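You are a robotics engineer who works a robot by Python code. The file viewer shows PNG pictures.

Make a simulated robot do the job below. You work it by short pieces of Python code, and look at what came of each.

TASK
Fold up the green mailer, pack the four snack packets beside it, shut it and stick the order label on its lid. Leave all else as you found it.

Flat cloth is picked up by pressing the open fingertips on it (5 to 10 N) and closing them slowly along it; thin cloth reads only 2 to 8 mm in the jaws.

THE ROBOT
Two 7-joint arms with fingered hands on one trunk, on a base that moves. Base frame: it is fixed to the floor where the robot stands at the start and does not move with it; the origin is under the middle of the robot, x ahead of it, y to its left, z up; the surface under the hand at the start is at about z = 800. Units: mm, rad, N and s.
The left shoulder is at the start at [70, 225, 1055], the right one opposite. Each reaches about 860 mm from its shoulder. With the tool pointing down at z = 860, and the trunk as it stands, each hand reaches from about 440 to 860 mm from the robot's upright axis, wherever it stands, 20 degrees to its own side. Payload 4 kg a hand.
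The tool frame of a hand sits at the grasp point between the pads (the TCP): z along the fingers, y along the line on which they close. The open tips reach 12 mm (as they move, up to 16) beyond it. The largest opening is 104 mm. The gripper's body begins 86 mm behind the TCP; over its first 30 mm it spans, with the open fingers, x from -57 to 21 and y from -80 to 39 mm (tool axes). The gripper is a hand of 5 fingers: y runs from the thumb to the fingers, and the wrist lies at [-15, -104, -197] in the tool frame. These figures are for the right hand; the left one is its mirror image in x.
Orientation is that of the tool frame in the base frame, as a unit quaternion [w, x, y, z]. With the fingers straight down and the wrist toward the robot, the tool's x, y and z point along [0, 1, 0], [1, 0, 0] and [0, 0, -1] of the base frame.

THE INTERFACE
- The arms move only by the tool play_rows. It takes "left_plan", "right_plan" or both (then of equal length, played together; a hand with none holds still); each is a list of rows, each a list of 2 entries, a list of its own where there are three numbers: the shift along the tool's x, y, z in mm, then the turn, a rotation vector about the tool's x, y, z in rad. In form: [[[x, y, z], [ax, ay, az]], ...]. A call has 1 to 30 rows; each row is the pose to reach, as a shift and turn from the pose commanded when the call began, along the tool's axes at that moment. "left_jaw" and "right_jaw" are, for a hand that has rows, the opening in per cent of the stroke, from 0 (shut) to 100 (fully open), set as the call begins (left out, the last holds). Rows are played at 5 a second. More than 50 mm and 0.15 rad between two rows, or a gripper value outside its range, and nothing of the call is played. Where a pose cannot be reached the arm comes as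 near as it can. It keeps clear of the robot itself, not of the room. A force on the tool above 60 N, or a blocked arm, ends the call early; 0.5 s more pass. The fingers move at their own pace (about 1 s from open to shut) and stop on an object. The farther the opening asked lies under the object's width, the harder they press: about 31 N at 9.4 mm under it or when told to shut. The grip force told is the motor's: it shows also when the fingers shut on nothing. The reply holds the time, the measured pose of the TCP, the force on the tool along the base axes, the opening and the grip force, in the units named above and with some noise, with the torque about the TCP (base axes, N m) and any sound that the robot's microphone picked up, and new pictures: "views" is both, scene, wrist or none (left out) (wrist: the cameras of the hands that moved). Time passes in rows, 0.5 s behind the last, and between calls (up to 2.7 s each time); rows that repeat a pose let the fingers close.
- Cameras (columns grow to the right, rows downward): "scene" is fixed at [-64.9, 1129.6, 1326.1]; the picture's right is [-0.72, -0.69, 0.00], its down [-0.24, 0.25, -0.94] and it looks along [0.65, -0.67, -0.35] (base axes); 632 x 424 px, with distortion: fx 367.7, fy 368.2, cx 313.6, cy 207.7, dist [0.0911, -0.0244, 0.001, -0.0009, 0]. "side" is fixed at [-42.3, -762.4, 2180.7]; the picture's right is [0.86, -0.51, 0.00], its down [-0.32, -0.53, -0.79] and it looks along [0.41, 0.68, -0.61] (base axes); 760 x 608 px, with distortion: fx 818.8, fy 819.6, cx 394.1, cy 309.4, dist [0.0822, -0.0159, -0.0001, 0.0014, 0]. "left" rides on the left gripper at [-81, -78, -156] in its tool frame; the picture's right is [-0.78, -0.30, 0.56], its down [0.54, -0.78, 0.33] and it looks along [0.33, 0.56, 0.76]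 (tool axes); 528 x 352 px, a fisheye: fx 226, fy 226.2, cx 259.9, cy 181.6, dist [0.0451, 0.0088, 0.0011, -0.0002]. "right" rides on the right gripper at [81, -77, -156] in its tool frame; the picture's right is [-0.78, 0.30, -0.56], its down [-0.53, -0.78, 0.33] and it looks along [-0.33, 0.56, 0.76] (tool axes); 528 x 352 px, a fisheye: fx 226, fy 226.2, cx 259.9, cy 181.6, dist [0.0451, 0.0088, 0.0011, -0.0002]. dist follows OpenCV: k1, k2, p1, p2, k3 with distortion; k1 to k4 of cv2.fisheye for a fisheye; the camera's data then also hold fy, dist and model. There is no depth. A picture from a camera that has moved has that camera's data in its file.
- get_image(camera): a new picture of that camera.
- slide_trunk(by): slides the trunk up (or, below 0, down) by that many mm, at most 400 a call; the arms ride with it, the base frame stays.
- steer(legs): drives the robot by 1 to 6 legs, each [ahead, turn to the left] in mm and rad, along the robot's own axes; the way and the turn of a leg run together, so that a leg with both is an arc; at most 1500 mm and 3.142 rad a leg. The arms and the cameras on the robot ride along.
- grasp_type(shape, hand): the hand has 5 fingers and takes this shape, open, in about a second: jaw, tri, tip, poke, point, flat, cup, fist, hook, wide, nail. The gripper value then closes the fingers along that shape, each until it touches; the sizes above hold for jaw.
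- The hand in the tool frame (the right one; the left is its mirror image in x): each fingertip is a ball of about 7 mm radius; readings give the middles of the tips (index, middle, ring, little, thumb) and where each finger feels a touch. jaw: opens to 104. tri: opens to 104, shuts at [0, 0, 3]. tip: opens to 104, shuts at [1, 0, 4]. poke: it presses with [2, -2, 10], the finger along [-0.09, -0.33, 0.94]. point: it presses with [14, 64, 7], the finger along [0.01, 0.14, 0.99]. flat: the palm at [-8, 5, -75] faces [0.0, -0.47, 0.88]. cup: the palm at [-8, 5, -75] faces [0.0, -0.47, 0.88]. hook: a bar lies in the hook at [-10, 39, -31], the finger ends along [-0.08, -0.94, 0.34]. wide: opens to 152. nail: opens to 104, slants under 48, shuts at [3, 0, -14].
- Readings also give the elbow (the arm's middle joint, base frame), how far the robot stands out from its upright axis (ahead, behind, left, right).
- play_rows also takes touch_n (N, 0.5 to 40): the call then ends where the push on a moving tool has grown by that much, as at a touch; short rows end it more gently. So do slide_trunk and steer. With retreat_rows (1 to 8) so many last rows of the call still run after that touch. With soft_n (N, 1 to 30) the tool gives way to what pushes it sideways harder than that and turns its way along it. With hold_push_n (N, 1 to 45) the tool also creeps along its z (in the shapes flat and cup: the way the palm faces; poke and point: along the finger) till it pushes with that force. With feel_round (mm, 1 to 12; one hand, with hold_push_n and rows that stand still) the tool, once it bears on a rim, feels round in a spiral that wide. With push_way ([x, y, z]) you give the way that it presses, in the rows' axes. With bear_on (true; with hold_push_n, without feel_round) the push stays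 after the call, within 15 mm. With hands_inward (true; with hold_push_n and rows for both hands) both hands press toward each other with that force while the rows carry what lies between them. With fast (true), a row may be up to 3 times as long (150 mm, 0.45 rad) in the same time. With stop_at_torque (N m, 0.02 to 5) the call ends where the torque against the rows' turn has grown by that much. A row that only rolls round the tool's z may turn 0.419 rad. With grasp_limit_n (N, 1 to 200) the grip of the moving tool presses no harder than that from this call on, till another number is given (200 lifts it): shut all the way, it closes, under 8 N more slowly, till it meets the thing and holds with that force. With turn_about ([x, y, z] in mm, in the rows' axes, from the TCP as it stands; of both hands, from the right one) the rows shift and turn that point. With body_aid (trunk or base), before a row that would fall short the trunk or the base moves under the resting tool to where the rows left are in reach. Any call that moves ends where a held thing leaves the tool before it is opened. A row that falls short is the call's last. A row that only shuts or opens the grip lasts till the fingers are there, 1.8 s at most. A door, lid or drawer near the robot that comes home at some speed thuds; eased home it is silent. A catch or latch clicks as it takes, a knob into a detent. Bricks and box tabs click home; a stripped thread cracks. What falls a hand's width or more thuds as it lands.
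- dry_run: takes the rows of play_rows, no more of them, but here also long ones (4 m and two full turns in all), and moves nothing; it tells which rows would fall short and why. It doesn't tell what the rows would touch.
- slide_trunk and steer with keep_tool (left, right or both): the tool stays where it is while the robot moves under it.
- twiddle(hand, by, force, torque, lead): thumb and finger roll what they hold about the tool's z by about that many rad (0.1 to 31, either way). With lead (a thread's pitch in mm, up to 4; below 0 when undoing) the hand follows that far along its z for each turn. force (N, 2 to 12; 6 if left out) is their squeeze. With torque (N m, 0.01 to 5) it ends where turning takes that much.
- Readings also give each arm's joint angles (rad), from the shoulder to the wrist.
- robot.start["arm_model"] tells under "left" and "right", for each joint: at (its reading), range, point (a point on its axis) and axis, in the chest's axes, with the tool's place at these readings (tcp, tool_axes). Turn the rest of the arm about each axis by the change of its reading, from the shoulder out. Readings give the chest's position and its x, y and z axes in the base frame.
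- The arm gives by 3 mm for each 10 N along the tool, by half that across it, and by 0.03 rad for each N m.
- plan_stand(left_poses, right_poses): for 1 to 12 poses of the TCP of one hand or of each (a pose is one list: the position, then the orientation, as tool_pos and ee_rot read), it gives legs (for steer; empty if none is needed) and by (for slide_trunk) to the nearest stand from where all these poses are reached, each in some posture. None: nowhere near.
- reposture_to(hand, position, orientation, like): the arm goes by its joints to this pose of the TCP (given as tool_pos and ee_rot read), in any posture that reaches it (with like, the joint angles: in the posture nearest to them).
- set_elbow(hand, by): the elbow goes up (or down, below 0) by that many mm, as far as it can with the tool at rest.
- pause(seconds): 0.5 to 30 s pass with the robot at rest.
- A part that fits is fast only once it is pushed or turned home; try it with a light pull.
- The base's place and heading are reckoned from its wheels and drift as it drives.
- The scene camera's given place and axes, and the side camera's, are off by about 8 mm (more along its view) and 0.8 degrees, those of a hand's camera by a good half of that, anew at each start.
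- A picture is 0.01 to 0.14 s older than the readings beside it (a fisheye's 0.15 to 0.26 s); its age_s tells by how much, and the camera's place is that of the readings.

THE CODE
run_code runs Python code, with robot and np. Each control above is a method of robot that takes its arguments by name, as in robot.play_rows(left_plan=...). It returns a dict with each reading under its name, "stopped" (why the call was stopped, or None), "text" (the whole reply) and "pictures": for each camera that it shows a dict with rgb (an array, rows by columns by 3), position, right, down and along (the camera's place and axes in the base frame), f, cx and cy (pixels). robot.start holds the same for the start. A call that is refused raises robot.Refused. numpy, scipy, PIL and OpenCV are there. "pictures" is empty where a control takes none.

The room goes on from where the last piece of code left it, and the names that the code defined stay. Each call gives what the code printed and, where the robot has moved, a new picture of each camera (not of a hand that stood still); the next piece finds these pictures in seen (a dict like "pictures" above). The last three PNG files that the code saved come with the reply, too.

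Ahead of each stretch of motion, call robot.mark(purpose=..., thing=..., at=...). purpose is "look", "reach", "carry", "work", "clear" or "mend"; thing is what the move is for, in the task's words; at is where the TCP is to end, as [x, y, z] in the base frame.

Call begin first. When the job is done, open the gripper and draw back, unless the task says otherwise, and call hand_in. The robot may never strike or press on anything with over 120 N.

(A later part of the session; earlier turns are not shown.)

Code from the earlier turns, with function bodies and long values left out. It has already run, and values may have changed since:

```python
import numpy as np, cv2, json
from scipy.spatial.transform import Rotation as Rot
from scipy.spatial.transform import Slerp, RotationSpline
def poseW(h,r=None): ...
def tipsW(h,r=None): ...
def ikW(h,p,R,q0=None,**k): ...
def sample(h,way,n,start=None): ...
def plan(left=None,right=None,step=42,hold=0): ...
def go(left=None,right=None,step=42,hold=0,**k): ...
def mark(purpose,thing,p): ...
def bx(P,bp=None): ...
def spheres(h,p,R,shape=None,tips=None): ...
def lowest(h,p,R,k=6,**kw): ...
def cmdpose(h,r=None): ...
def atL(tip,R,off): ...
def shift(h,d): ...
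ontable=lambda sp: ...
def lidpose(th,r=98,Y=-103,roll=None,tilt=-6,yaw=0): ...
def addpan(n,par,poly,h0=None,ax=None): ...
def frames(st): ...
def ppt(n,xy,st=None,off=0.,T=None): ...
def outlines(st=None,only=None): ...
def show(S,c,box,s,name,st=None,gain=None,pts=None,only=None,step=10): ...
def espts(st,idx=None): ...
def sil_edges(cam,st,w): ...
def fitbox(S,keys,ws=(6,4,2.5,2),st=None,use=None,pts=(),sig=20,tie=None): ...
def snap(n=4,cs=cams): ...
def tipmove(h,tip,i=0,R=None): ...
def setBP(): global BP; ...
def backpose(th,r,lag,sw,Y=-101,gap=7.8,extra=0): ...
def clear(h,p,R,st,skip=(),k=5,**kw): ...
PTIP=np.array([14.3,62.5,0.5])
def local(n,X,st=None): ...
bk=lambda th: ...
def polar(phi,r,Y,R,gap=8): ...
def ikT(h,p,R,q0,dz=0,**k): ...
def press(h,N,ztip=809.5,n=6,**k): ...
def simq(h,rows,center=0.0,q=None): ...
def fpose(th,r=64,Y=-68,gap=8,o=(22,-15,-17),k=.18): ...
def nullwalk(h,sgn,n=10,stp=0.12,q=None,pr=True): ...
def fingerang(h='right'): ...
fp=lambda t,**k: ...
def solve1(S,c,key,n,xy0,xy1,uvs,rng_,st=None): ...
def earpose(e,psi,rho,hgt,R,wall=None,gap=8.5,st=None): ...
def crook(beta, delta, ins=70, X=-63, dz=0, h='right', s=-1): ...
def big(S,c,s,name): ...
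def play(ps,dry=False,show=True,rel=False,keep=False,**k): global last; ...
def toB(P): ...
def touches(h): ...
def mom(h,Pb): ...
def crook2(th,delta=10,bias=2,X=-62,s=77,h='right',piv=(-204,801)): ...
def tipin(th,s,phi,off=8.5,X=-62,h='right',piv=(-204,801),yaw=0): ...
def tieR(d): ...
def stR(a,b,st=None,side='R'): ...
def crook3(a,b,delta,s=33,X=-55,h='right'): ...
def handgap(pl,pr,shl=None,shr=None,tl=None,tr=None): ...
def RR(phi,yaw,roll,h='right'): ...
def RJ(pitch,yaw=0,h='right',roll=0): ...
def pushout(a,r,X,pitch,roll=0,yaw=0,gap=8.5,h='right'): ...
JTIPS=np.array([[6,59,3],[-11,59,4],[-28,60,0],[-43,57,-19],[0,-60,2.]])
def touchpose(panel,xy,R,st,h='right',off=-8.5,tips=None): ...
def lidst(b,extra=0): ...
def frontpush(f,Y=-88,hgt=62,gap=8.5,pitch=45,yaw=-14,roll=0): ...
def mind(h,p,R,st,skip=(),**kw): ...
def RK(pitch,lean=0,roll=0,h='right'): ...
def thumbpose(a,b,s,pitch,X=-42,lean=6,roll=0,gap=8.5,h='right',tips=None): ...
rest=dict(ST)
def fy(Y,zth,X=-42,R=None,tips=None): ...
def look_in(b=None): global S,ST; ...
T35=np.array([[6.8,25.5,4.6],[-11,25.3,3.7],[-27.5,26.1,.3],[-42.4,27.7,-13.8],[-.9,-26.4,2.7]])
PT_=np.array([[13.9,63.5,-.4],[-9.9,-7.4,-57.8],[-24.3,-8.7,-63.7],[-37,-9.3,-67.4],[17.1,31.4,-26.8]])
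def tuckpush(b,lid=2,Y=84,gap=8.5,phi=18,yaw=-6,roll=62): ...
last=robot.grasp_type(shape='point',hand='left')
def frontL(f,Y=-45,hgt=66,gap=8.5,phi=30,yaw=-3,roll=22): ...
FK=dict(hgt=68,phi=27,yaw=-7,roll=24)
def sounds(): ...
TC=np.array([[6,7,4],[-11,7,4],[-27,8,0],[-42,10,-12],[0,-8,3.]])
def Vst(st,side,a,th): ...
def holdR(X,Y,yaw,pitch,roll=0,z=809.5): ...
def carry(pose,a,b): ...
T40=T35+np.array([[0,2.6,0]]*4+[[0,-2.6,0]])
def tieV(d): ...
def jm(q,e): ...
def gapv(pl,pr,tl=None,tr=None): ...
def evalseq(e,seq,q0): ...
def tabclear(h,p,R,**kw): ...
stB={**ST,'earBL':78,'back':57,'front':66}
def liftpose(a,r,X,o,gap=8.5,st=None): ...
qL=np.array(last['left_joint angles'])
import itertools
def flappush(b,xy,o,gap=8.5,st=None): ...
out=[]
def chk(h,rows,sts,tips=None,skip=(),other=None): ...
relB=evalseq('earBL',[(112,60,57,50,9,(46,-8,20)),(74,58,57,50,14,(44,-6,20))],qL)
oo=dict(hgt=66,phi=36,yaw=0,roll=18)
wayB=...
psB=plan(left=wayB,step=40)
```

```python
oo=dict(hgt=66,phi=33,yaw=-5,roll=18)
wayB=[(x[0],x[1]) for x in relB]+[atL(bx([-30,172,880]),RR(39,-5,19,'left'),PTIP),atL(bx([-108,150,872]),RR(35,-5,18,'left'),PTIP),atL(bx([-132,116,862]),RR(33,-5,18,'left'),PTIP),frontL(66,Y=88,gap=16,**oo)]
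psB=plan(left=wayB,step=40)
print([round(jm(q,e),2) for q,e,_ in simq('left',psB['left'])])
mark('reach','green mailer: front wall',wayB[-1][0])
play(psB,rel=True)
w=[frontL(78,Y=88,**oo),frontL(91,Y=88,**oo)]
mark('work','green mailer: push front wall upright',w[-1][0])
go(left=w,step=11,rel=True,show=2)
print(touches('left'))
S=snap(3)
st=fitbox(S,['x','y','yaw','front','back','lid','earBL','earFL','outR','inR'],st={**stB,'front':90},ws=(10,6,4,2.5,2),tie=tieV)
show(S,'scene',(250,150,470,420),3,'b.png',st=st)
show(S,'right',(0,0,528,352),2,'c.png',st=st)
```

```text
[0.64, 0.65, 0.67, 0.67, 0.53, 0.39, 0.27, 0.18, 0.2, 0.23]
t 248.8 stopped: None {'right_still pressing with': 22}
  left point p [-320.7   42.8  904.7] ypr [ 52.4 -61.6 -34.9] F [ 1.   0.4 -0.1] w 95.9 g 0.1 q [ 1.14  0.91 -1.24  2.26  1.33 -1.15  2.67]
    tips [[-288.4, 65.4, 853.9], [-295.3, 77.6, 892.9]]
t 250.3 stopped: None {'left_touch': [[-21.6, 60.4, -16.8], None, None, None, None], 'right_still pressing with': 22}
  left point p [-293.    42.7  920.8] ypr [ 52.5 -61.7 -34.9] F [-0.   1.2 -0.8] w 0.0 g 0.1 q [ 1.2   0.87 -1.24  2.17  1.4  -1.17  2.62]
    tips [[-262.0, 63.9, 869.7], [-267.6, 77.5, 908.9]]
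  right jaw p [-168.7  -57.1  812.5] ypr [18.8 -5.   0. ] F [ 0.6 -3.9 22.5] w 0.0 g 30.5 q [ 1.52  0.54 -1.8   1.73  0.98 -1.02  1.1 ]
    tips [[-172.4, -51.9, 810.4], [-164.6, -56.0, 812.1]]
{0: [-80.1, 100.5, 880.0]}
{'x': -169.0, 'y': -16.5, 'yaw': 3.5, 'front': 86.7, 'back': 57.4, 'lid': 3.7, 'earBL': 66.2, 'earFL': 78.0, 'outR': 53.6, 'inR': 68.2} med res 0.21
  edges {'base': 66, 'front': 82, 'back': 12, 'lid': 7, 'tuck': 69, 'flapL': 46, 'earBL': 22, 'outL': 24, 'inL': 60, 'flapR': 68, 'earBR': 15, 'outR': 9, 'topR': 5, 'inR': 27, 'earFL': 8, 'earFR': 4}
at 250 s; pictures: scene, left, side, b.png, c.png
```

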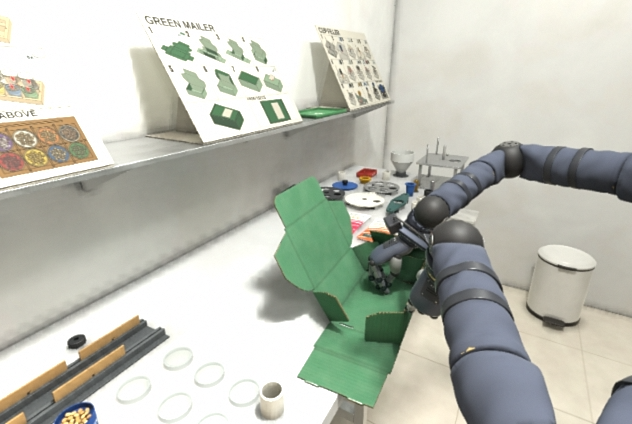

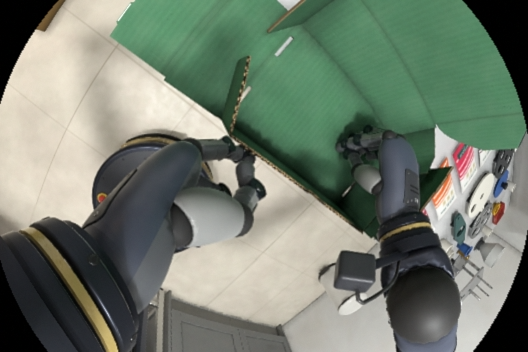

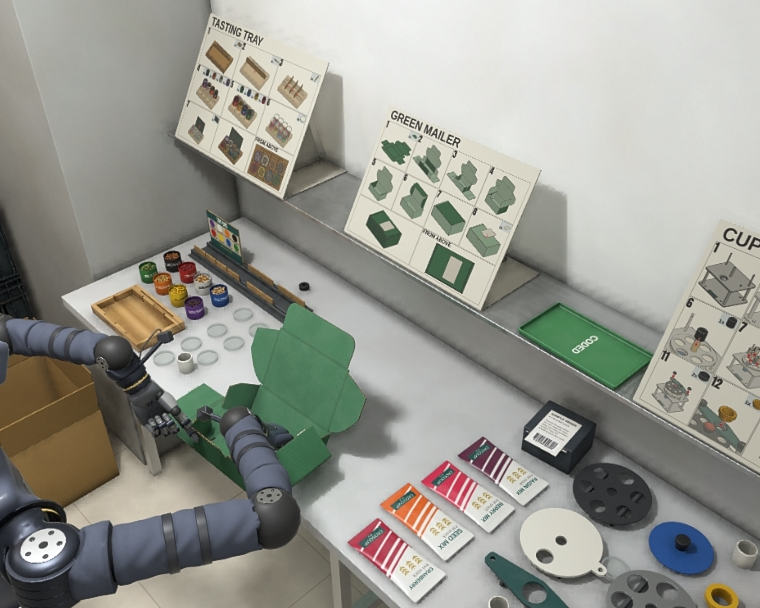

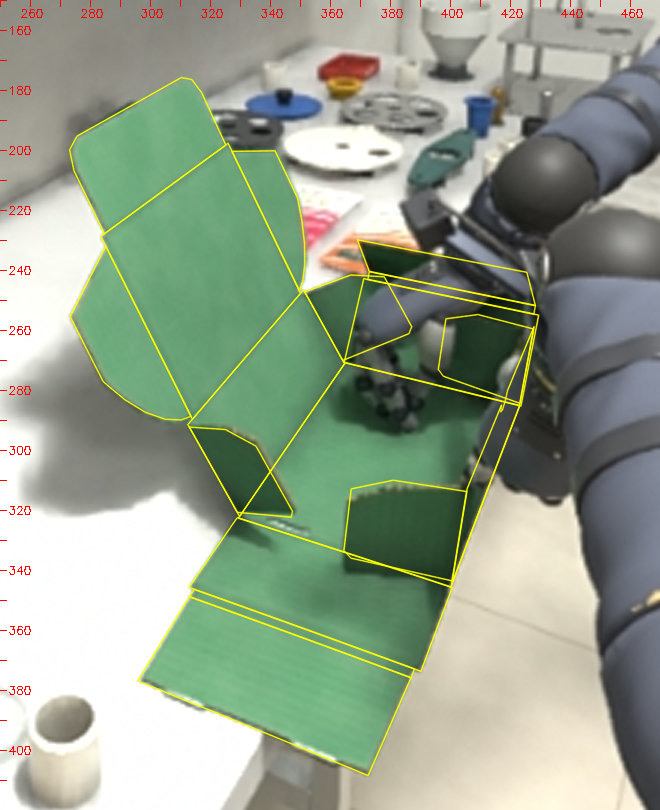

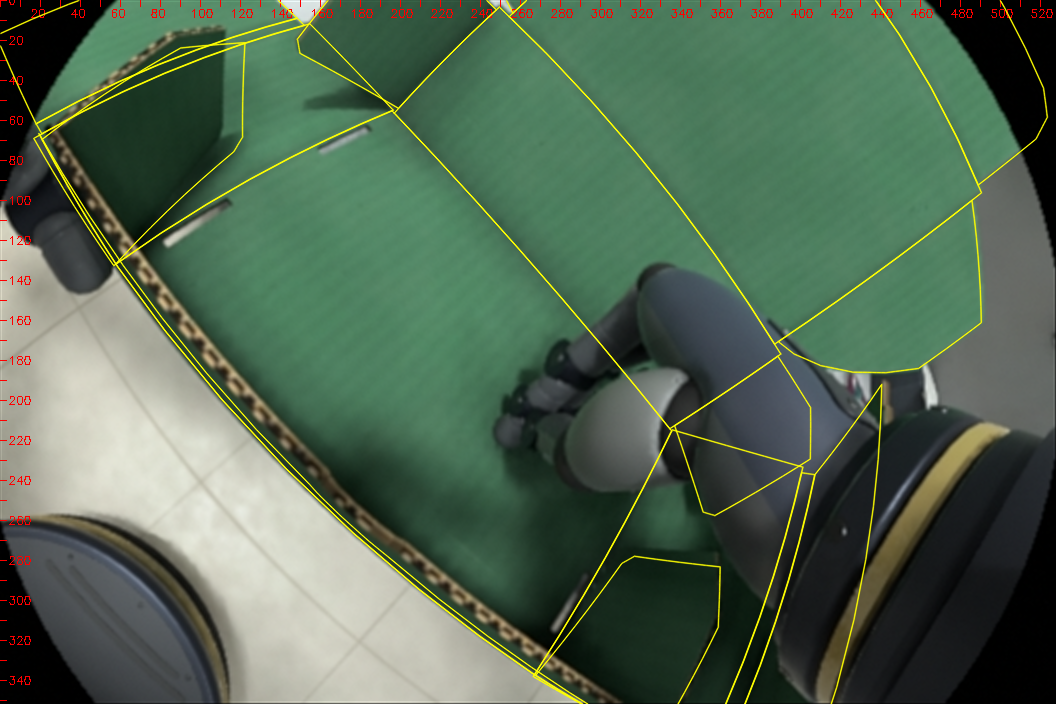

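```python
st['front']=89;ST=dict(st);setBP();stB={**ST,'front':82}
oA=(15,5,45);xyA=(230,166)
wayA=[atL(bx([-100,118,880]),RR(31,-4,20,'left'),PTIP),atL(bx([-62,184,905]),RR(27,-2,26,'left'),PTIP),atL(bx([70,222,930]),RR(19,3,38,'left'),PTIP),atL(bx([163,212,924]),RR(15,5,45,'left'),PTIP),atL(bx([176,190,922]),RR(15,5,45,'left'),PTIP),flappush(57.4,xyA,oA,gap=17)[0]]
psA=plan(left=wayA,step=42)
chk('left',psA['left'],stB,tips=PT_)
for b in (60,70,80,91):
    (p,R),s=flappush(b,xyA,oA);print(b,toB(p+R@(PTIP*[-1,1,1])),clear('left',p,R,s,tips=PT_,k=3))
```

```text
0 [-96. 102. 874.] jm 0.30 tip0/front 0 hands 77 (98, 202)
1 [-97. 130. 883.] jm 0.29 tip0/front 8 hands 101 (107, 195)
2 [-82. 162. 895.] jm 0.34 tip0/earFL 37 hands 128 (107, 171)
3 [-58. 189. 906.] jm 0.45 tip0/earFL 59 hands 153 (106, 135)
4 [-24. 206. 915.] jm 0.60 tip0/earFL 78 hands 174 (108, 104)
5 [ 13. 218. 922.] jm 0.77 tip0/earBL 81 hands 196 (115, 91)
6 [ 52. 224. 928.] jm 0.81 tip0/earBL 78 hands 219 (121, 85)
7 [ 92. 221. 929.] jm 0.77 tip0/flapL 65 hands 237 (122, 87)
8 [132. 216. 927.] jm 0.73 tip0/flapL 34 hands 245 (120, 84)
9 [170. 209. 922.] jm 0.67 tip0/flapL 26 hands 255 (115, 77)
10 [176. 182. 921.] jm 0.71 tip0/flapL 15 hands 236 (114, 76)
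11 [171. 167. 923.] jm 0.74 thtip/flapL 7 hands 222 (116, 78)
[ 1.25  0.61 -1.02  0.91  2.01 -1.26  1.03]
60 [156.89 166.39 931.59] tip0/flapL 1 f0/flapL 2 thtip/flapL 12
70 [133.   166.42 943.39] tip0/flapL 1 f0/flapL 3 thtip/flapL 9
80 [107.41 166.44 950.86] tip0/flapL 1 f0/flapL 3 thtip/flapL 7
91 [ 78.25 166.45 953.81] tip0/flapL 1 f0/flapL 4 thtip/flapL 6
at 250 s; pictures: none, as the robot has not moved
```

```python
mark('reach','green mailer: lid flap',wayA[-1][0])
play(psA,rel=True)
w=[flappush(b,xyA,oA)[0] for b in (62,72,82,90)]
mark('work','green mailer: hold back wall upright',w[-1][0])
go(left=w,step=17,rel=True,show=2)
print(touches('left'))
S=snap(3)
st=fitbox(S,['x','y','yaw','front','back','lid','flapL','earBL','earFL','outR','inR'],st={**stB,'back':89,'earBL':72},ws=(10,6,4,2.5,2),tie=tieV)
show(S,'side',(130,280,400,560),3,'a.png',st=st)
show(S,'scene',(250,130,470,420),3,'b.png',st=st)
show(S,'right',(0,0,528,352),2,'c.png',st=st)
```

```text
t 253.1 stopped: None {'right_still pressing with': 22}
  left point p [-61.5 165.8 958.4] ypr [ -2.3 -47.9 -76. ] F [-1.1 -0.4  0.5] w 0.0 g 0.2 q [ 1.25  0.61 -1.02  0.91  2.01 -1.26  1.03]
    tips [[-9.3, 160.5, 920.8], [-22.4, 186.3, 951.3]]
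t 255.1 stopped: None {'left_touch': [[-8.9, 59.0, 2.9], None, None, None, None], 'right_still pressing with': 22}
  left point p [-151.6  161.   993.5] ypr [ -2.5 -47.6 -76.6] F [-0.1  0.3 -0.1] w 95.6 g 0.0 q [ 1.14  0.89 -0.97  1.47  2.   -1.14  1.3 ]
    tips [[-99.2, 155.6, 956.1], [-112.6, 181.6, 986.4]]
  right jaw p [-168.6  -56.9  812.5] ypr [18.8 -5.   0.1] F [ 1.5 -4.8 21.7] w 0.0 g 30.9 q [ 1.52  0.54 -1.8   1.73  0.98 -1.02  1.1 ]
    tips [[-172.4, -51.7, 810.4], [-164.6, -55.8, 812.1]]
{0: [73.2, 166.4, 955.3]}
{'x': -168.6, 'y': -16.3, 'yaw': 3.7, 'front': 79.3, 'back': 89.1, 'lid': 3.3, 'flapL': 1.3, 'earBL': 66.0, 'earFL': 78.0, 'outR': 53.2, 'inR': 68.2} med res 0.17
  edges {'base': 29, 'front': 60, 'lid': 32, 'tuck': 85, 'flapL': 25, 'earBL': 6, 'outL': 4, 'inL': 57, 'flapR': 51, 'outR': 19, 'topR': 5, 'inR': 25, 'earFL': 9, 'earFR': 3, 'earBR': 9, 'back': 14}
at 255 s; pictures: scene, left, side, a.png, b.png, c.png
```

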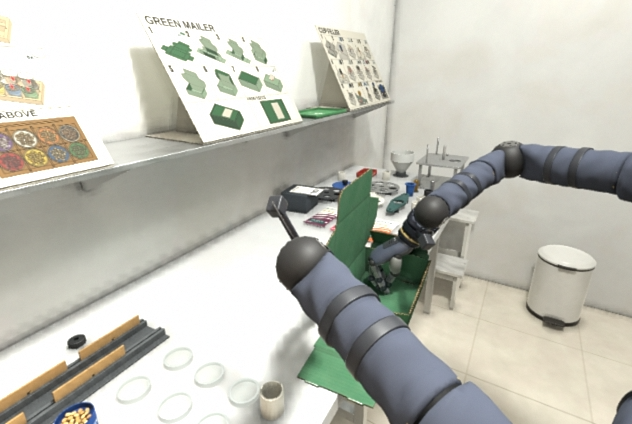

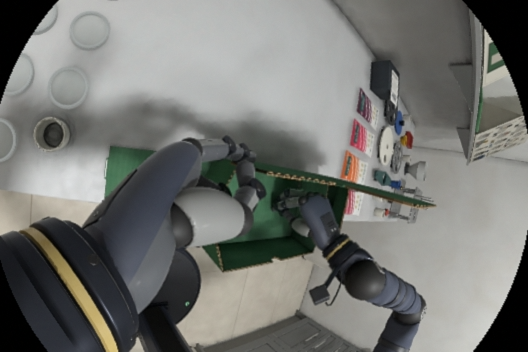

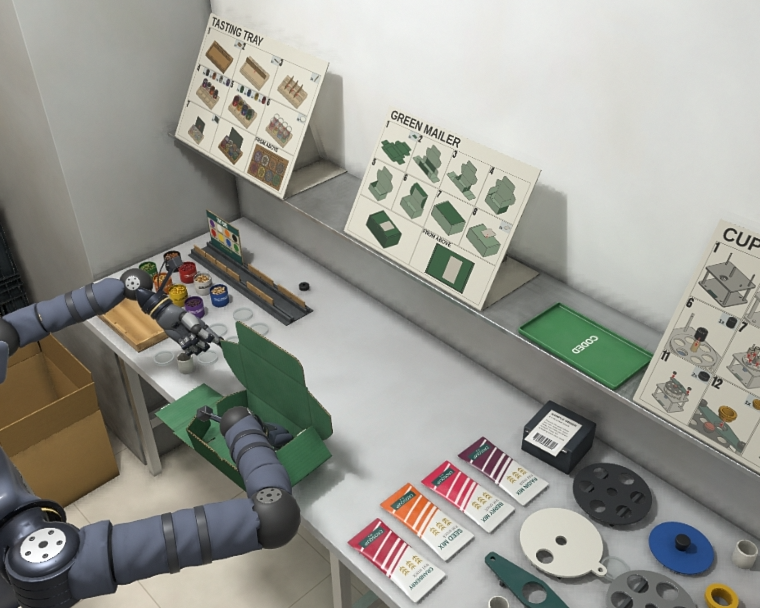

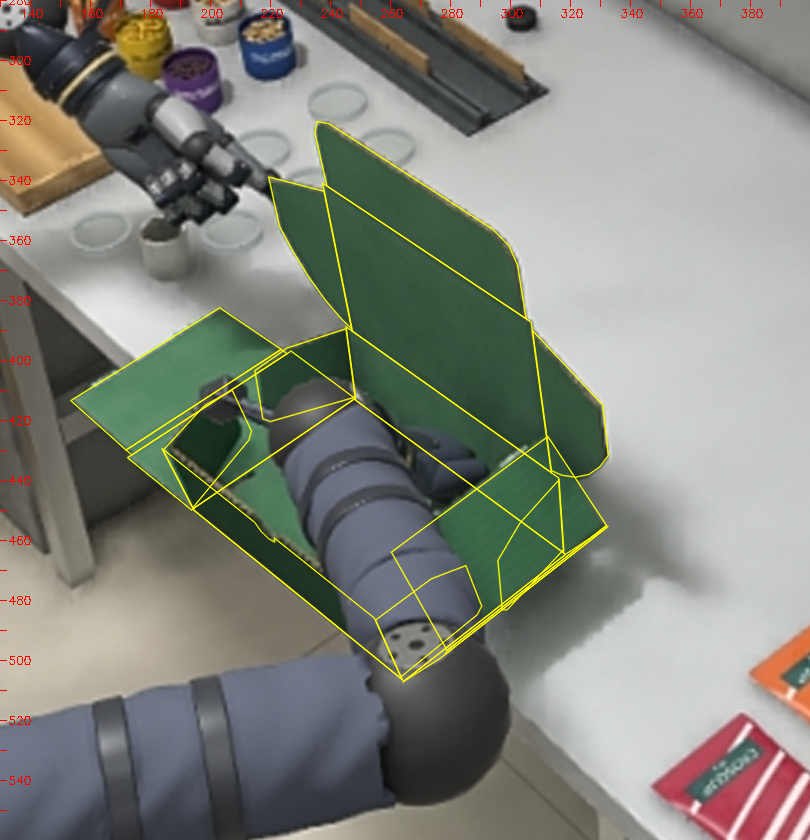

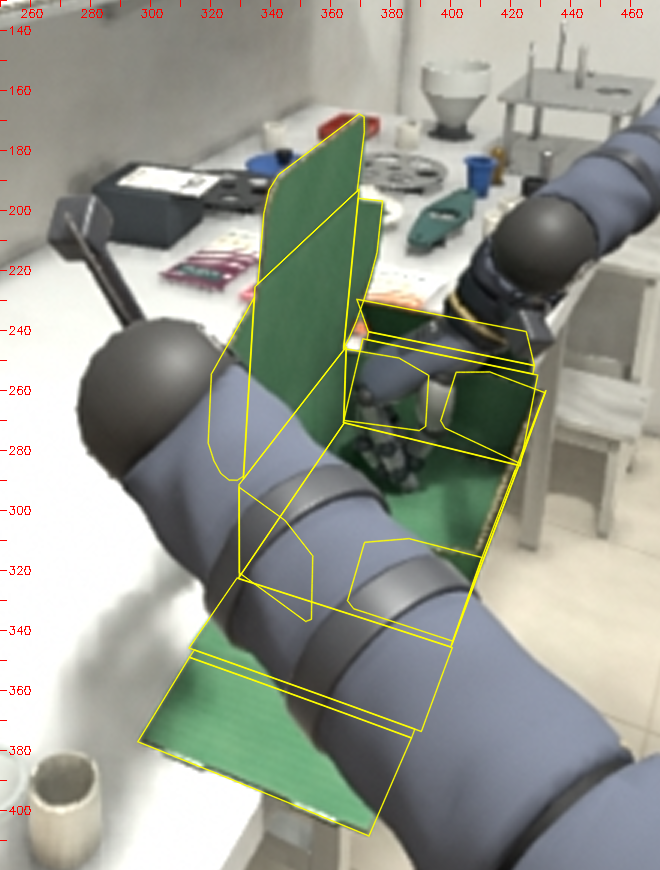

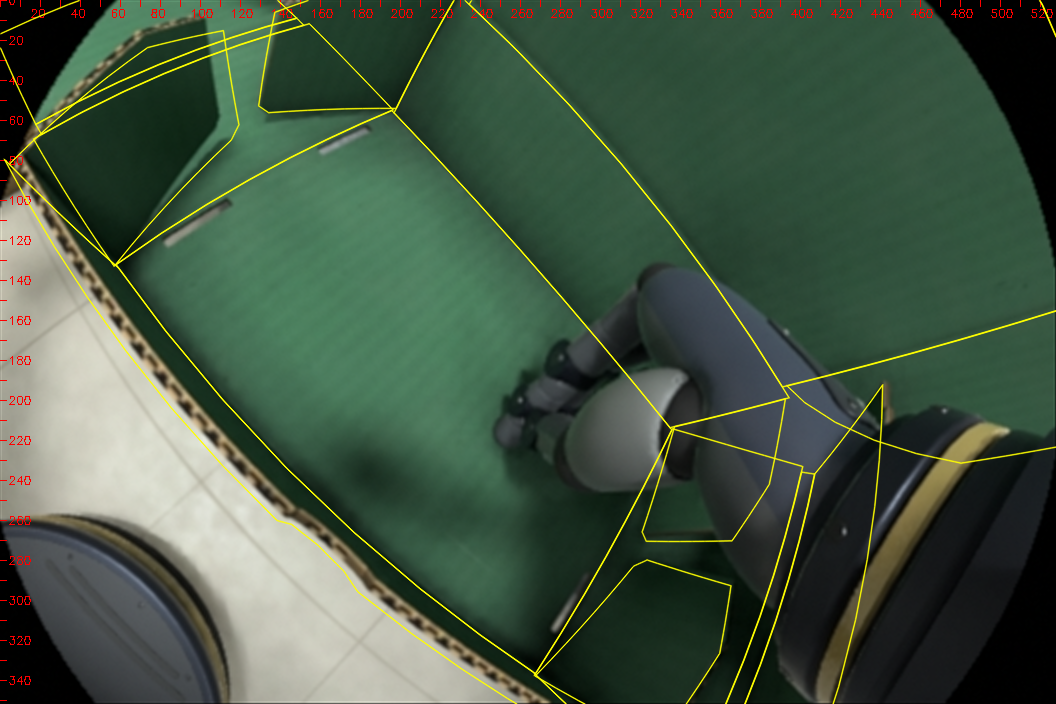

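```python
st['front']=81;ST=dict(st);setBP()
print(T35,T40,JTIPS,TC,sep='\n')
def TJ(pc):
    xs=[0,35,40,100];A=np.array([TC,T35,T40,JTIPS],float)
    A[0]=[[6,7,4],[-11,7,4],[-27,8,0],[-42,10,-12],[0,-8,3]]
    return np.array([[np.interp(pc,xs,A[:,i,j]) for j in range(3)] for i in range(5)])
def vth(a,th,s,R,X=8,gap=8.5,tips=None,side='R',st=None):
    sy=-1 if side=='R' else 1;s_=Vst(st or ST,side,a,th)
    c=ppt('in'+side,(X,sy*(207.5+s)),s_,off=-gap)
    return (c-R@(tips[4]*[-sy,1,1]),R),s_
T50=TJ(50)
seqD=[(53,80,42,45,22),(54,81,42,45,8.5),(70,92,41,52,8.5),(82,104,39,60,8.5),(88,111,37,67,8.5)]
q=np.array([1.0,.8,-1.3,1.7,1.5,-1.2,-1.0])
for a,th,s_,pi,g in seqD:
    (p,R),s=vth(a,th,s_,RK(pi,23,3),gap=g,tips=T50)
    q,e,_,pts=ikW('right',p,R,q)
    print(a,th,toB(p+T50[[0,2,4]]@R.T).round(0).tolist(),q,round(jm(q,e),2),clear('right',p,R,s,tips=T50,k=6))
```

```text
[[  6.8  25.5   4.6]
 [-11.   25.3   3.7]
 [-27.5  26.1   0.3]
 [-42.4  27.7 -13.8]
 [ -0.9 -26.4   2.7]]
[[  6.8  28.1   4.6]
 [-11.   27.9   3.7]
 [-27.5  28.7   0.3]
 [-42.4  30.3 -13.8]
 [ -0.9 -29.    2.7]]
[[  6.  59.   3.]
 [-11.  59.   4.]
 [-28.  60.   0.]
 [-43.  57. -19.]
 [  0. -60.   2.]]
[[  6.   7.   4.]
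 [-11.   7.   4.]
 [-27.   8.   0.]
 [-42.  10. -12.]
 [  0.  -8.   3.]]
53 80 [[37.0, -205.0, 877.0], [5.0, -209.0, 865.0], [8.0, -159.0, 918.0]] [ 2.06  0.89 -2.33  1.84  1.52 -0.75 -3.  ] -5.97 thtip/inR 14 tip0/inR 26 tip0/topR 26 tip1/inR 27 tip1/topR 27 tip1/outR 30
54 81 [[37.0, -192.0, 868.0], [5.0, -197.0, 856.0], [8.0, -146.0, 909.0]] [ 2.12  0.8  -2.45  1.84  1.55 -0.65 -3.  ] -5.54 thtip/inR 1 tip0/inR 15 tip0/topR 15 tip0/outR 18 th/inR 18 tip1/topR 18
70 92 [[35.0, -164.0, 870.0], [3.0, -168.0, 858.0], [8.0, -112.0, 905.0]] [ 2.22  0.53 -2.57  1.85  1.54 -0.62 -3.  ] -3.78 thtip/inR 1 tip0/outR 10 tip0/topR 10 tip1/outR 13 tip0/inR 13 tip1/topR 14
82 104 [[32.0, -148.0, 864.0], [-1.0, -152.0, 853.0], [8.0, -91.0, 892.0]] [ 2.22  0.35 -2.57  1.84  1.51 -0.71 -3.  ] -2.64 thtip/inR 1 tip0/outR 11 tip1/earBR 11 tip1/outR 12 tip0/earBR 13 tip2/earBR 14
88 111 [[29.0, -144.0, 863.0], [-4.0, -148.0, 852.0], [8.0, -83.0, 884.0]] [ 2.21  0.25 -2.57  1.83  1.51 -0.82 -3.  ] -2.01 thtip/inR 1 tip1/earBR 7 tip0/earBR 9 tip2/earBR 12 tip0/outR 14 tip1/outR 15
at 255 s; pictures: none, as the robot has not moved
```

```python
p0,R0=poseW('right')
def slerp(Ra,Rb,f): return Slerp([0,1],Rot.from_matrix([Ra,Rb]))(f).as_matrix()
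Rs=RK(48,20,8)
(pS,_),sS=vth(53,80,42,Rs,gap=24,tips=T50,X=2)
wayD=[(p0+bx([-2,6,60])-bx([0,0,0]),R0),(bx([-12,-45,945]),slerp(R0,Rs,.15)),(bx([-12,-110,972]),slerp(R0,Rs,.55)),(bx([-2,-178,942]),slerp(R0,Rs,.92)),(pS,Rs)]
psD=plan(right=wayD,step=42)
chk('right',psD['right'],ST,tips=T50)
qS=simq('right',psD['right'])[-1][0]
q=qS
for a,th,s_,o,g in [(54,81,42,(48,20,8),8.5),(70,92,41,(54,21,6),8.5),(82,104,39,(61,22,4),8.5),(88,111,37,(67,23,3),8.5)]:
    (p,R),s=vth(a,th,s_,RK(*o),gap=g,tips=T50,X=2)
    q,e,_,pts=ikW('right',p,R,q)
    print(a,th,toB(p+T50[[0,2,4]]@R.T).round(0).tolist(),q,round(jm(q,e),2),clear('right',p,R,s,tips=T50,k=6))
```

```text
0 [ 27. -22. 826.] jm 0.76 tip0/base 17 hands 181 (19, 320)
1 [ 26. -20. 861.] jm 0.74 f3/lid 17 hands 175 (54, 318)
2 [ 23. -24. 902.] jm 0.72 f3/lid 20 hands 179 (95, 320)
3 [ 21. -32. 930.] jm 0.70 f3/lid 26 hands 190 (122, 323)
4 [ 20. -42. 943.] jm 0.69 tip3/inR 29 hands 202 (134, 328)
5 [ 21. -55. 950.] jm 0.68 tip3/inR 26 hands 216 (140, 338)
6 [ 21. -71. 956.] jm 0.67 tip2/inR 20 hands 231 (144, 352)
7 [ 20. -87. 960.] jm 0.66 tip2/inR 18 hands 247 (146, 368)
8 [  20. -104.  961.] jm 0.65 tip1/inR 21 hands 263 (146, 387)
9 [  19. -120.  961.] jm 0.64 tip1/inR 24 hands 275 (145, 407)
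10 [  18. -136.  959.] jm 0.63 tip0/inR 28 hands 284 (141, 429)
11 [  18. -153.  954.] jm 0.62 tip0/inR 36 hands 294 (136, 453)
12 [  17. -170.  946.] jm 0.62 thtip/inR 40 hands 304 (127, 468)
13 [  18. -186.  936.] jm 0.62 thtip/inR 38 hands 313 (117, 479)
14 [  20. -198.  924.] jm 0.63 thtip/inR 37 hands 320 (105, 487)
15 [  28. -205.  898.] jm 0.66 thtip/inR 25 hands 323 (79, 490)
16 [  33. -208.  882.] jm 0.69 thtip/inR 17 hands 324 (63, 491)
[ 1.54  0.98 -1.59  1.82  1.29 -1.17  2.3 ]
54 81 [[33.0, -194.0, 872.0], [2.0, -201.0, 860.0], [2.0, -146.0, 909.0]] [ 1.37  0.95 -1.39  1.83  1.2  -1.25  2.31] 0.68 thtip/inR 1 tip0/topR 16 tip0/inR 16 th/inR 18 tip1/topR 20 tip1/inR 20
70 92 [[30.0, -164.0, 872.0], [-2.0, -170.0, 861.0], [2.0, -112.0, 905.0]] [ 1.34  0.82 -1.35  1.86  1.07 -1.43  2.47] 0.53 thtip/inR 1 tip0/outR 10 tip0/topR 10 tip0/inR 12 tip1/outR 14 tip1/topR 14
82 104 [[26.0, -148.0, 865.0], [-7.0, -153.0, 854.0], [2.0, -91.0, 892.0]] [ 1.36  0.71 -1.4   1.86  0.98 -1.57  2.61] 0.4 thtip/inR 1 tip1/earBR 11 tip0/outR 11 tip0/earBR 12 tip1/outR 13 tip0/topR 15
88 111 [[23.0, -144.0, 863.0], [-10.0, -148.0, 852.0], [2.0, -83.0, 884.0]] [ 1.39  0.64 -1.47  1.85  0.94 -1.66  2.7 ] 0.3 thtip/inR 1 tip1/earBR 6 tip0/earBR 8 tip0/outR 14 tip2/earFR 15 tip1/outR 15
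at 255 s; pictures: none, as the robot has not moved
```

```python
T45=TJ(45)
(pS,_),sS=vth(53,80,42,Rs,gap=24,tips=T45,X=2)
wayD=[(p0+bx([-2,6,60])-bx([0,0,0]),R0),(bx([-12,-45,945]),slerp(R0,Rs,.15)),(bx([-12,-110,968]),slerp(R0,Rs,.55)),(bx([2,-172,938]),slerp(R0,Rs,.92)),(pS,Rs)]
psD=plan(right=wayD,step=44)
print(min((mind('right',p,R,ST,tips=TC) for p,R in psD['right']),key=lambda a:a[0]))
mark('reach','green mailer: right side wall',pS)
play(psD,rel=True,show=2)
S=snap(3)
st=fitbox(S,['x','y','yaw','front','back','lid','earBL','earFL','outR','inR'],st=ST,ws=(8,5,3,2),tie=tieV)
show(S,'side',(130,280,400,560),3,'a.png',st=st)
show(S,'right',(0,0,528,352),2,'c.png',st=st)
```

```text
(np.float64(18.37197503813536), 'tip1/topR')
t 259.1 stopped: None 
  left point p [-148.4  161.2  992.6] ypr [ -2.6 -47.7 -76.5] F [-0.1 -0.4  0.6] w 95.6 g 0.1 q [ 1.15  0.89 -0.99  1.47  2.02 -1.14  1.29]
    tips [[-96.5, 155.5, 955.9], [-109.4, 181.7, 985.4]]
  right jaw p [-144.3 -198.5  890.5] ypr [-60.8 -35.3  30.6] F [ 0.3  0.1 -0.4] w 0.0 g 31.1 q [ 1.51  0.98 -1.58  1.83  1.27 -1.17  2.31]
    tips [[-139.0, -194.8, 892.4], [-142.8, -201.6, 888.0]]
{'x': -170.5, 'y': -15.8, 'yaw': 4.2, 'front': 80.7, 'back': 87.5, 'lid': 3.1, 'earBL': 67.4, 'earFL': 78.0, 'outR': 52.9, 'inR': 69.0} med res 0.20
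  edges {'base': 46, 'front': 76, 'lid': 12, 'tuck': 79, 'flapL': 26, 'earBL': 12, 'outL': 5, 'inL': 58, 'flapR': 38, 'outR': 12, 'topR': 9, 'inR': 49, 'earFL': 10, 'earFR': 7, 'earBR': 1, 'back': 5}
at 259 s; pictures: scene, right, side, a.png, c.png
```

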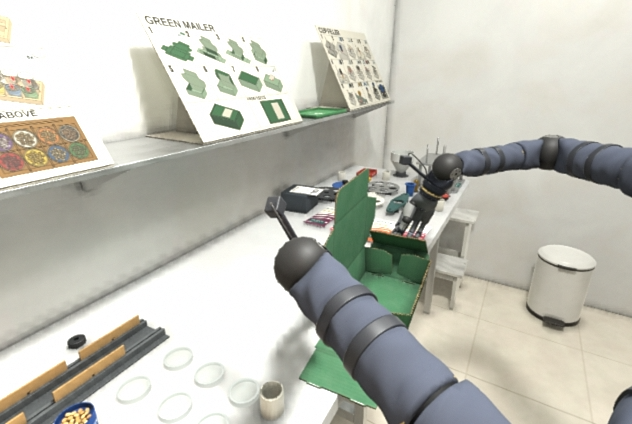

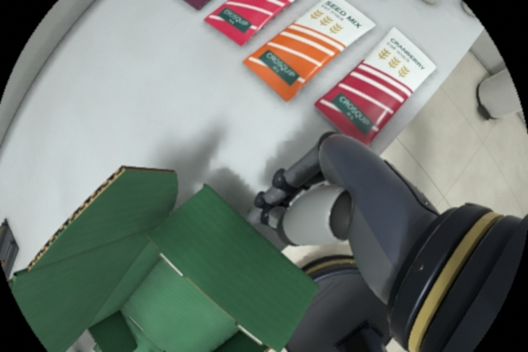

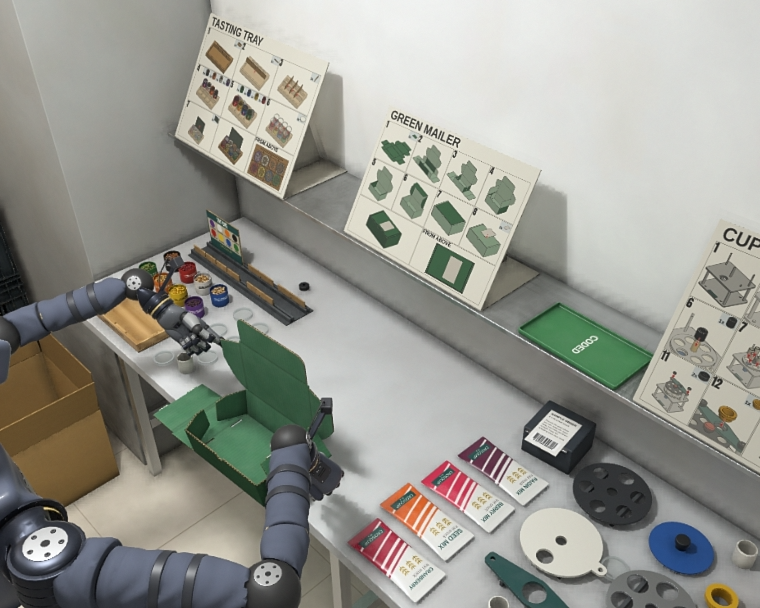

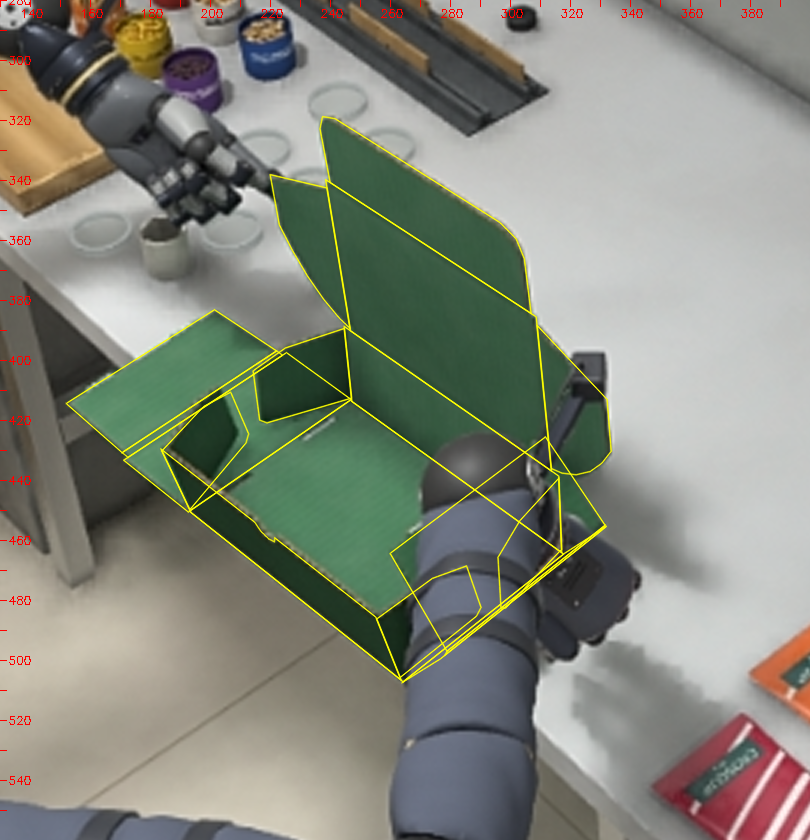

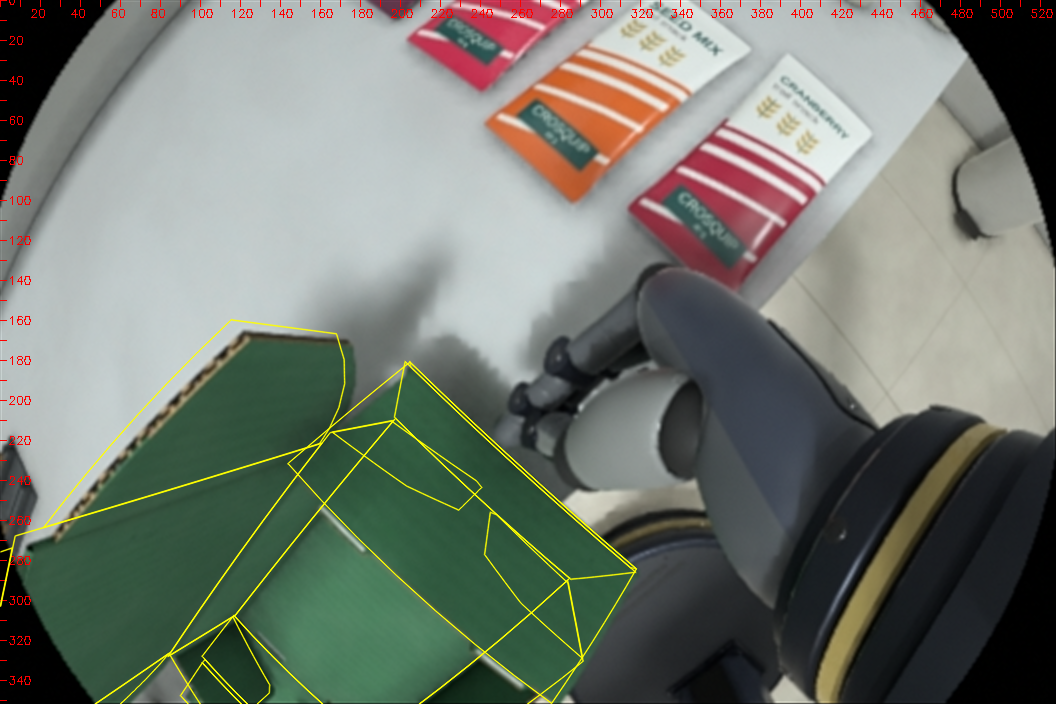

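```python
ST=dict(st);setBP()
w=[vth(a,th,s_,RK(*o),gap=g,tips=T45,X=2)[0] for a,th,s_,o,g in [(53,81,42,(48,20,8),12),(61,86,42,(51,20,7),8.5),(71,93,41,(55,21,6),8.5),(82,103,39,(61,22,4),8.5),(89,109,35,(67,23,3),8.5)]]
for p,R in w: print(toB(p+T45[[0,1,2,4]]@R.T).round(0).tolist())
mark('work','green mailer: raise right side wall',w[-1][0])
go(right=w,step=11,rel=True,show=2,right_jaw=45)
print(touches('right'),touches('left'),toB(tipsW('right')).round(0))
S=snap(3)
st=fitbox(S,['x','y','yaw','front','back','lid','outR','inR'],st=Vst(ST,'R',84,112),ws=(10,6,4,2.5,2),tie=tieV)
show(S,'scene',(300,180,460,330),5,'a.png',st=st)
show(S,'left',(150,100,450,330),3,'b.png',st=st)
show(S,'right',(0,0,528,352),2,'c.png',st=st)
```

```text
[[32.0, -194.0, 877.0], [15.0, -197.0, 870.0], [-0.0, -201.0, 865.0], [2.0, -151.0, 911.0]]
[[30.0, -176.0, 876.0], [13.0, -178.0, 870.0], [-2.0, -183.0, 865.0], [2.0, -130.0, 908.0]]
[[28.0, -159.0, 875.0], [12.0, -161.0, 868.0], [-4.0, -165.0, 863.0], [2.0, -110.0, 904.0]]
[[25.0, -144.0, 868.0], [8.0, -145.0, 862.0], [-8.0, -148.0, 857.0], [2.0, -91.0, 893.0]]
[[22.0, -140.0, 866.0], [6.0, -141.0, 859.0], [-11.0, -144.0, 855.0], [2.0, -84.0, 886.0]]
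t 262.3 stopped: None {'right_touch': [None, None, None, None, [-2.4, -26.9, 8.6]]}
  left point p [-148.5  161.1  992.7] ypr [ -2.7 -47.7 -76.6] F [0.5 0.2 0.2] w 95.6 g 0.1 q [ 1.15  0.89 -0.99  1.47  2.02 -1.14  1.29]
    tips [[-96.5, 155.3, 956.1], [-109.4, 181.6, 985.5]]
  right jaw p [-156.2 -129.7  878.2] ypr [-73.4 -19.9  25.4] F [-0.2 -0.1  1.1] w 45.4 g 0.1 q [ 1.58  0.64 -1.7   1.86  1.06 -1.53  2.78]
    tips [[-141.4, -154.0, 867.3], [-163.3, -100.0, 885.5]]
{4: [1.4, -86.7, 879.1]} {} [[  19. -140.  867.]
 [   3. -141.  860.]
 [ -13. -145.  856.]
 [ -31. -150.  861.]
 [   1.  -85.  885.]]
{'x': -170.9, 'y': -15.9, 'yaw': 4.6, 'front': 79.3, 'back': 87.0, 'lid': 3.2, 'outR': 89.6, 'inR': 75.4} med res 0.29
  edges {'base': 46, 'front': 77, 'back': 14, 'lid': 10, 'tuck': 77, 'flapL': 27, 'earBL': 4, 'outL': 4, 'inL': 61, 'flapR': 47, 'earBR': 11, 'outR': 20, 'earFL': 9, 'earFR': 16, 'topR': 24, 'inR': 26}
at 262 s; pictures: scene, right, side, a.png, b.png, c.png
```

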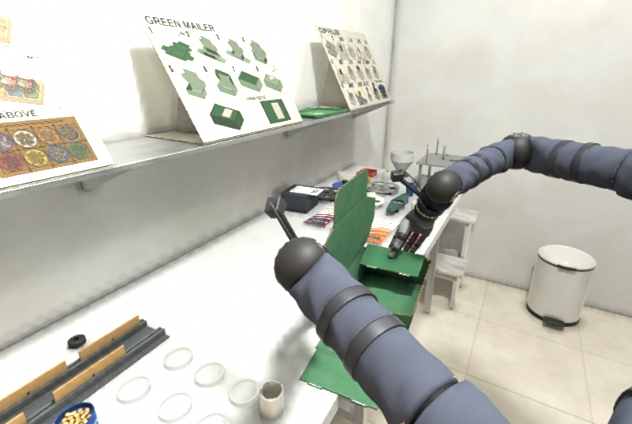

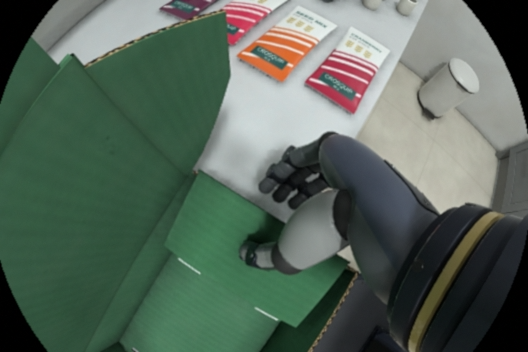

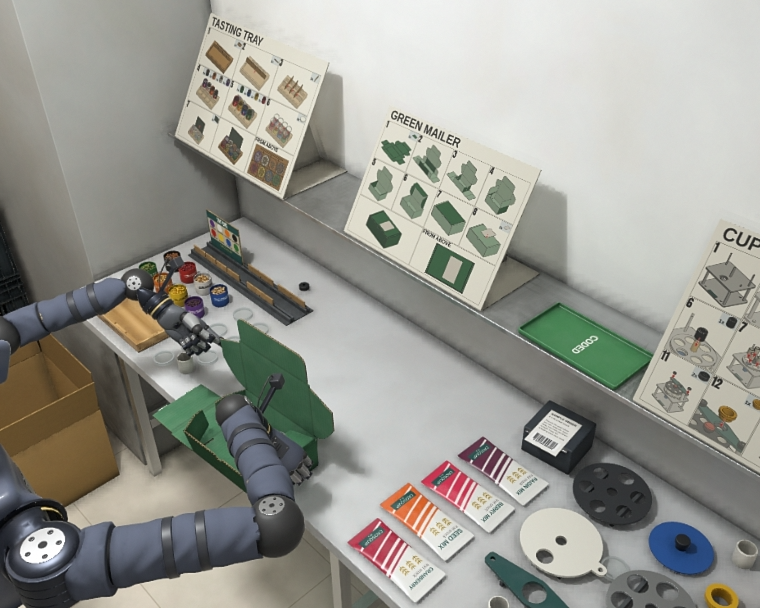

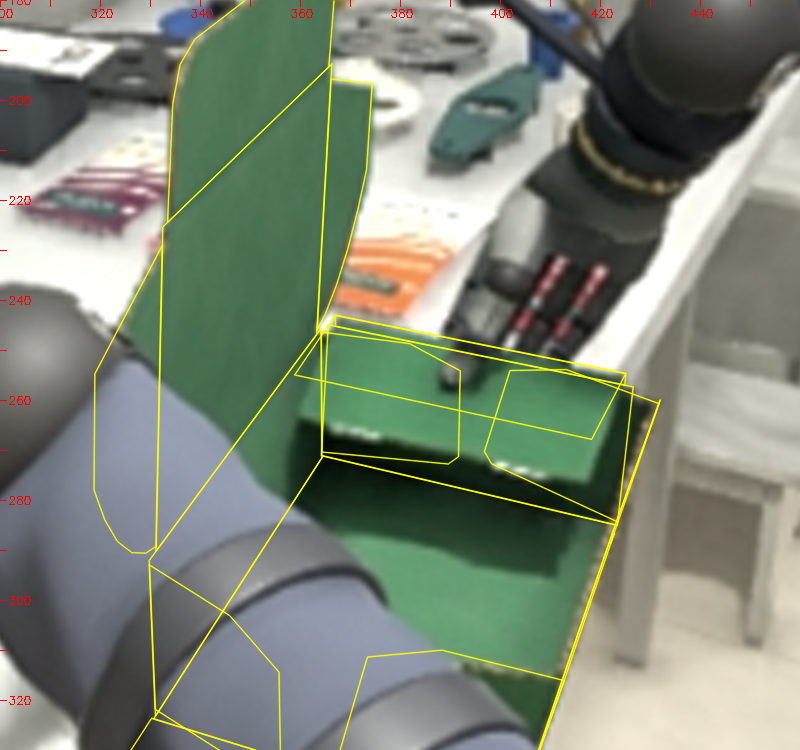

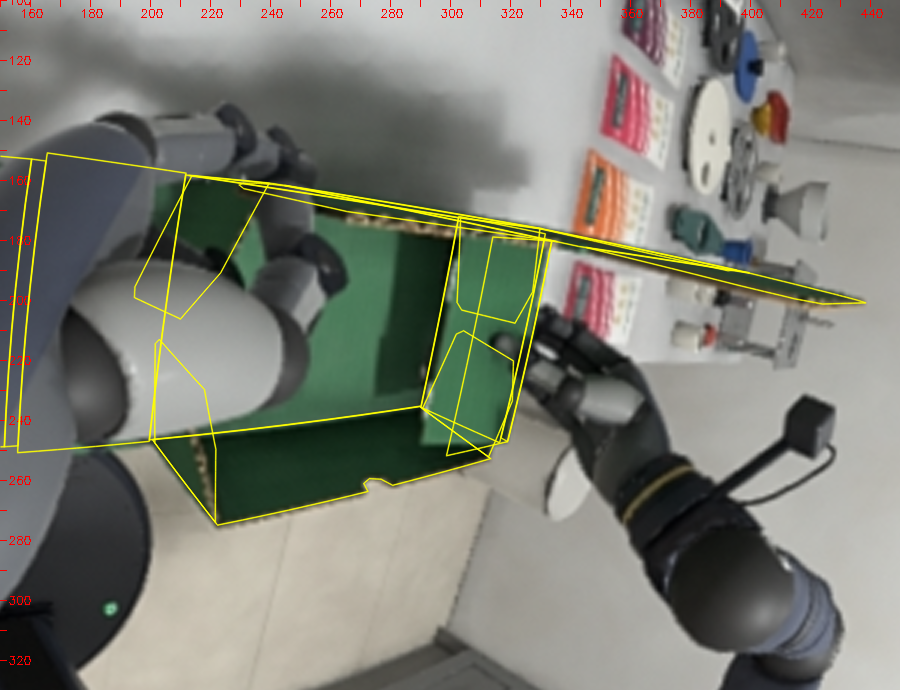

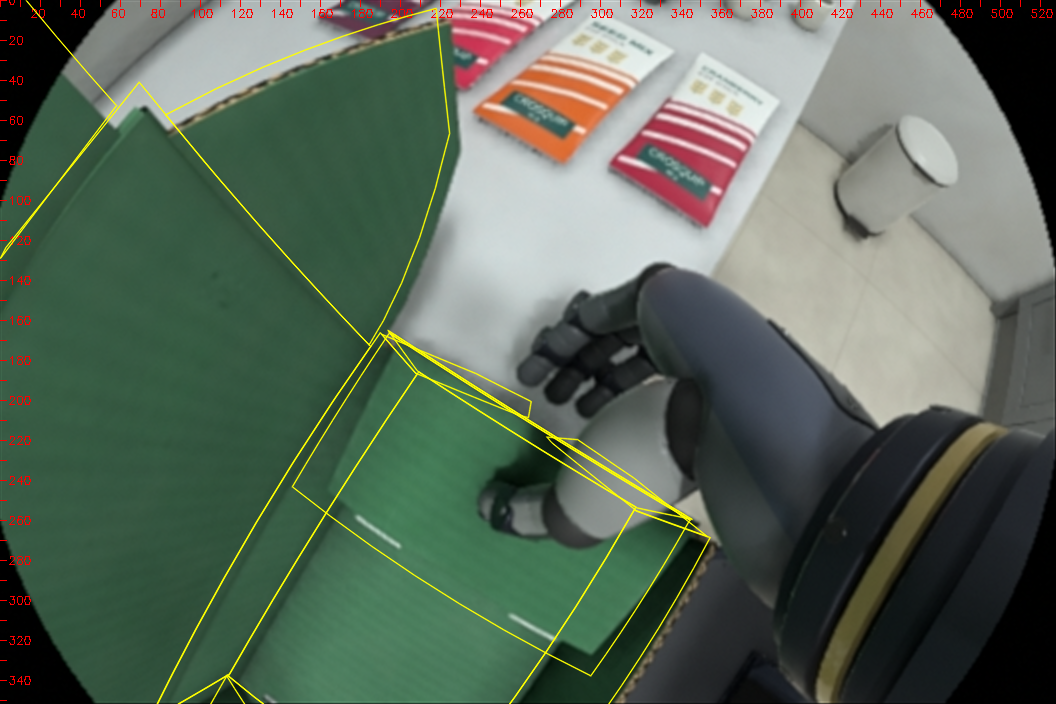

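```python
pts=[('scene','inR',(71.6,-283.5),(359.5,263.5)),('scene','inR',(-71.6,-283.5),(417.5,276.5)),('left','inR',(-71.6,-283.5),(290.5,248)),('right','inR',(71.6,-283.5),(164,246)),('right','inR',(-71.6,-283.5),(296,326))]
st=fitbox(S,['x','y','yaw','front','back','lid','outR','inR'],st=Vst(st,'R',86,106),ws=(3,2.5,2),tie=tieV,pts=pts)
print('theta',st['inR']+st['topR'])
sr=fitbox(S,['x','y','z','outR','inR'],st=st,ws=(8,5,3,2),tie=tieV,pts=[p for p in pts if p[0]=='right'],use=['right'])
show(S,'scene',(340,220,450,320),8,'a.png',st=st)
show(S,'right',(100,100,400,352),3,'b.png',st=st)
show(S,'right',(0,0,528,352),2,'c.png',st=sr)
```

```text
{'x': -170.9, 'y': -15.8, 'yaw': 4.6, 'front': 79.7, 'back': 87.0, 'lid': 3.3, 'outR': 89.6, 'inR': 91.4} med res 0.31
  edges {'base': 46, 'front': 83, 'back': 14, 'lid': 10, 'tuck': 77, 'flapL': 27, 'earFL': 11, 'earBL': 4, 'outL': 4, 'inL': 61, 'flapR': 47, 'earBR': 11, 'outR': 18, 'earFR': 18, 'topR': 24, 'inR': 24}
theta 107.54899796162977
{'x': -176.5, 'y': -15.3, 'z': 801.4, 'outR': 88.7, 'inR': 92.4} med res 0.14
  edges {'flapR': 16, 'earFR': 2, 'earBR': 2, 'outR': 8, 'topR': 7, 'inR': 7}
at 262 s; pictures: a.png, b.png, c.png
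```

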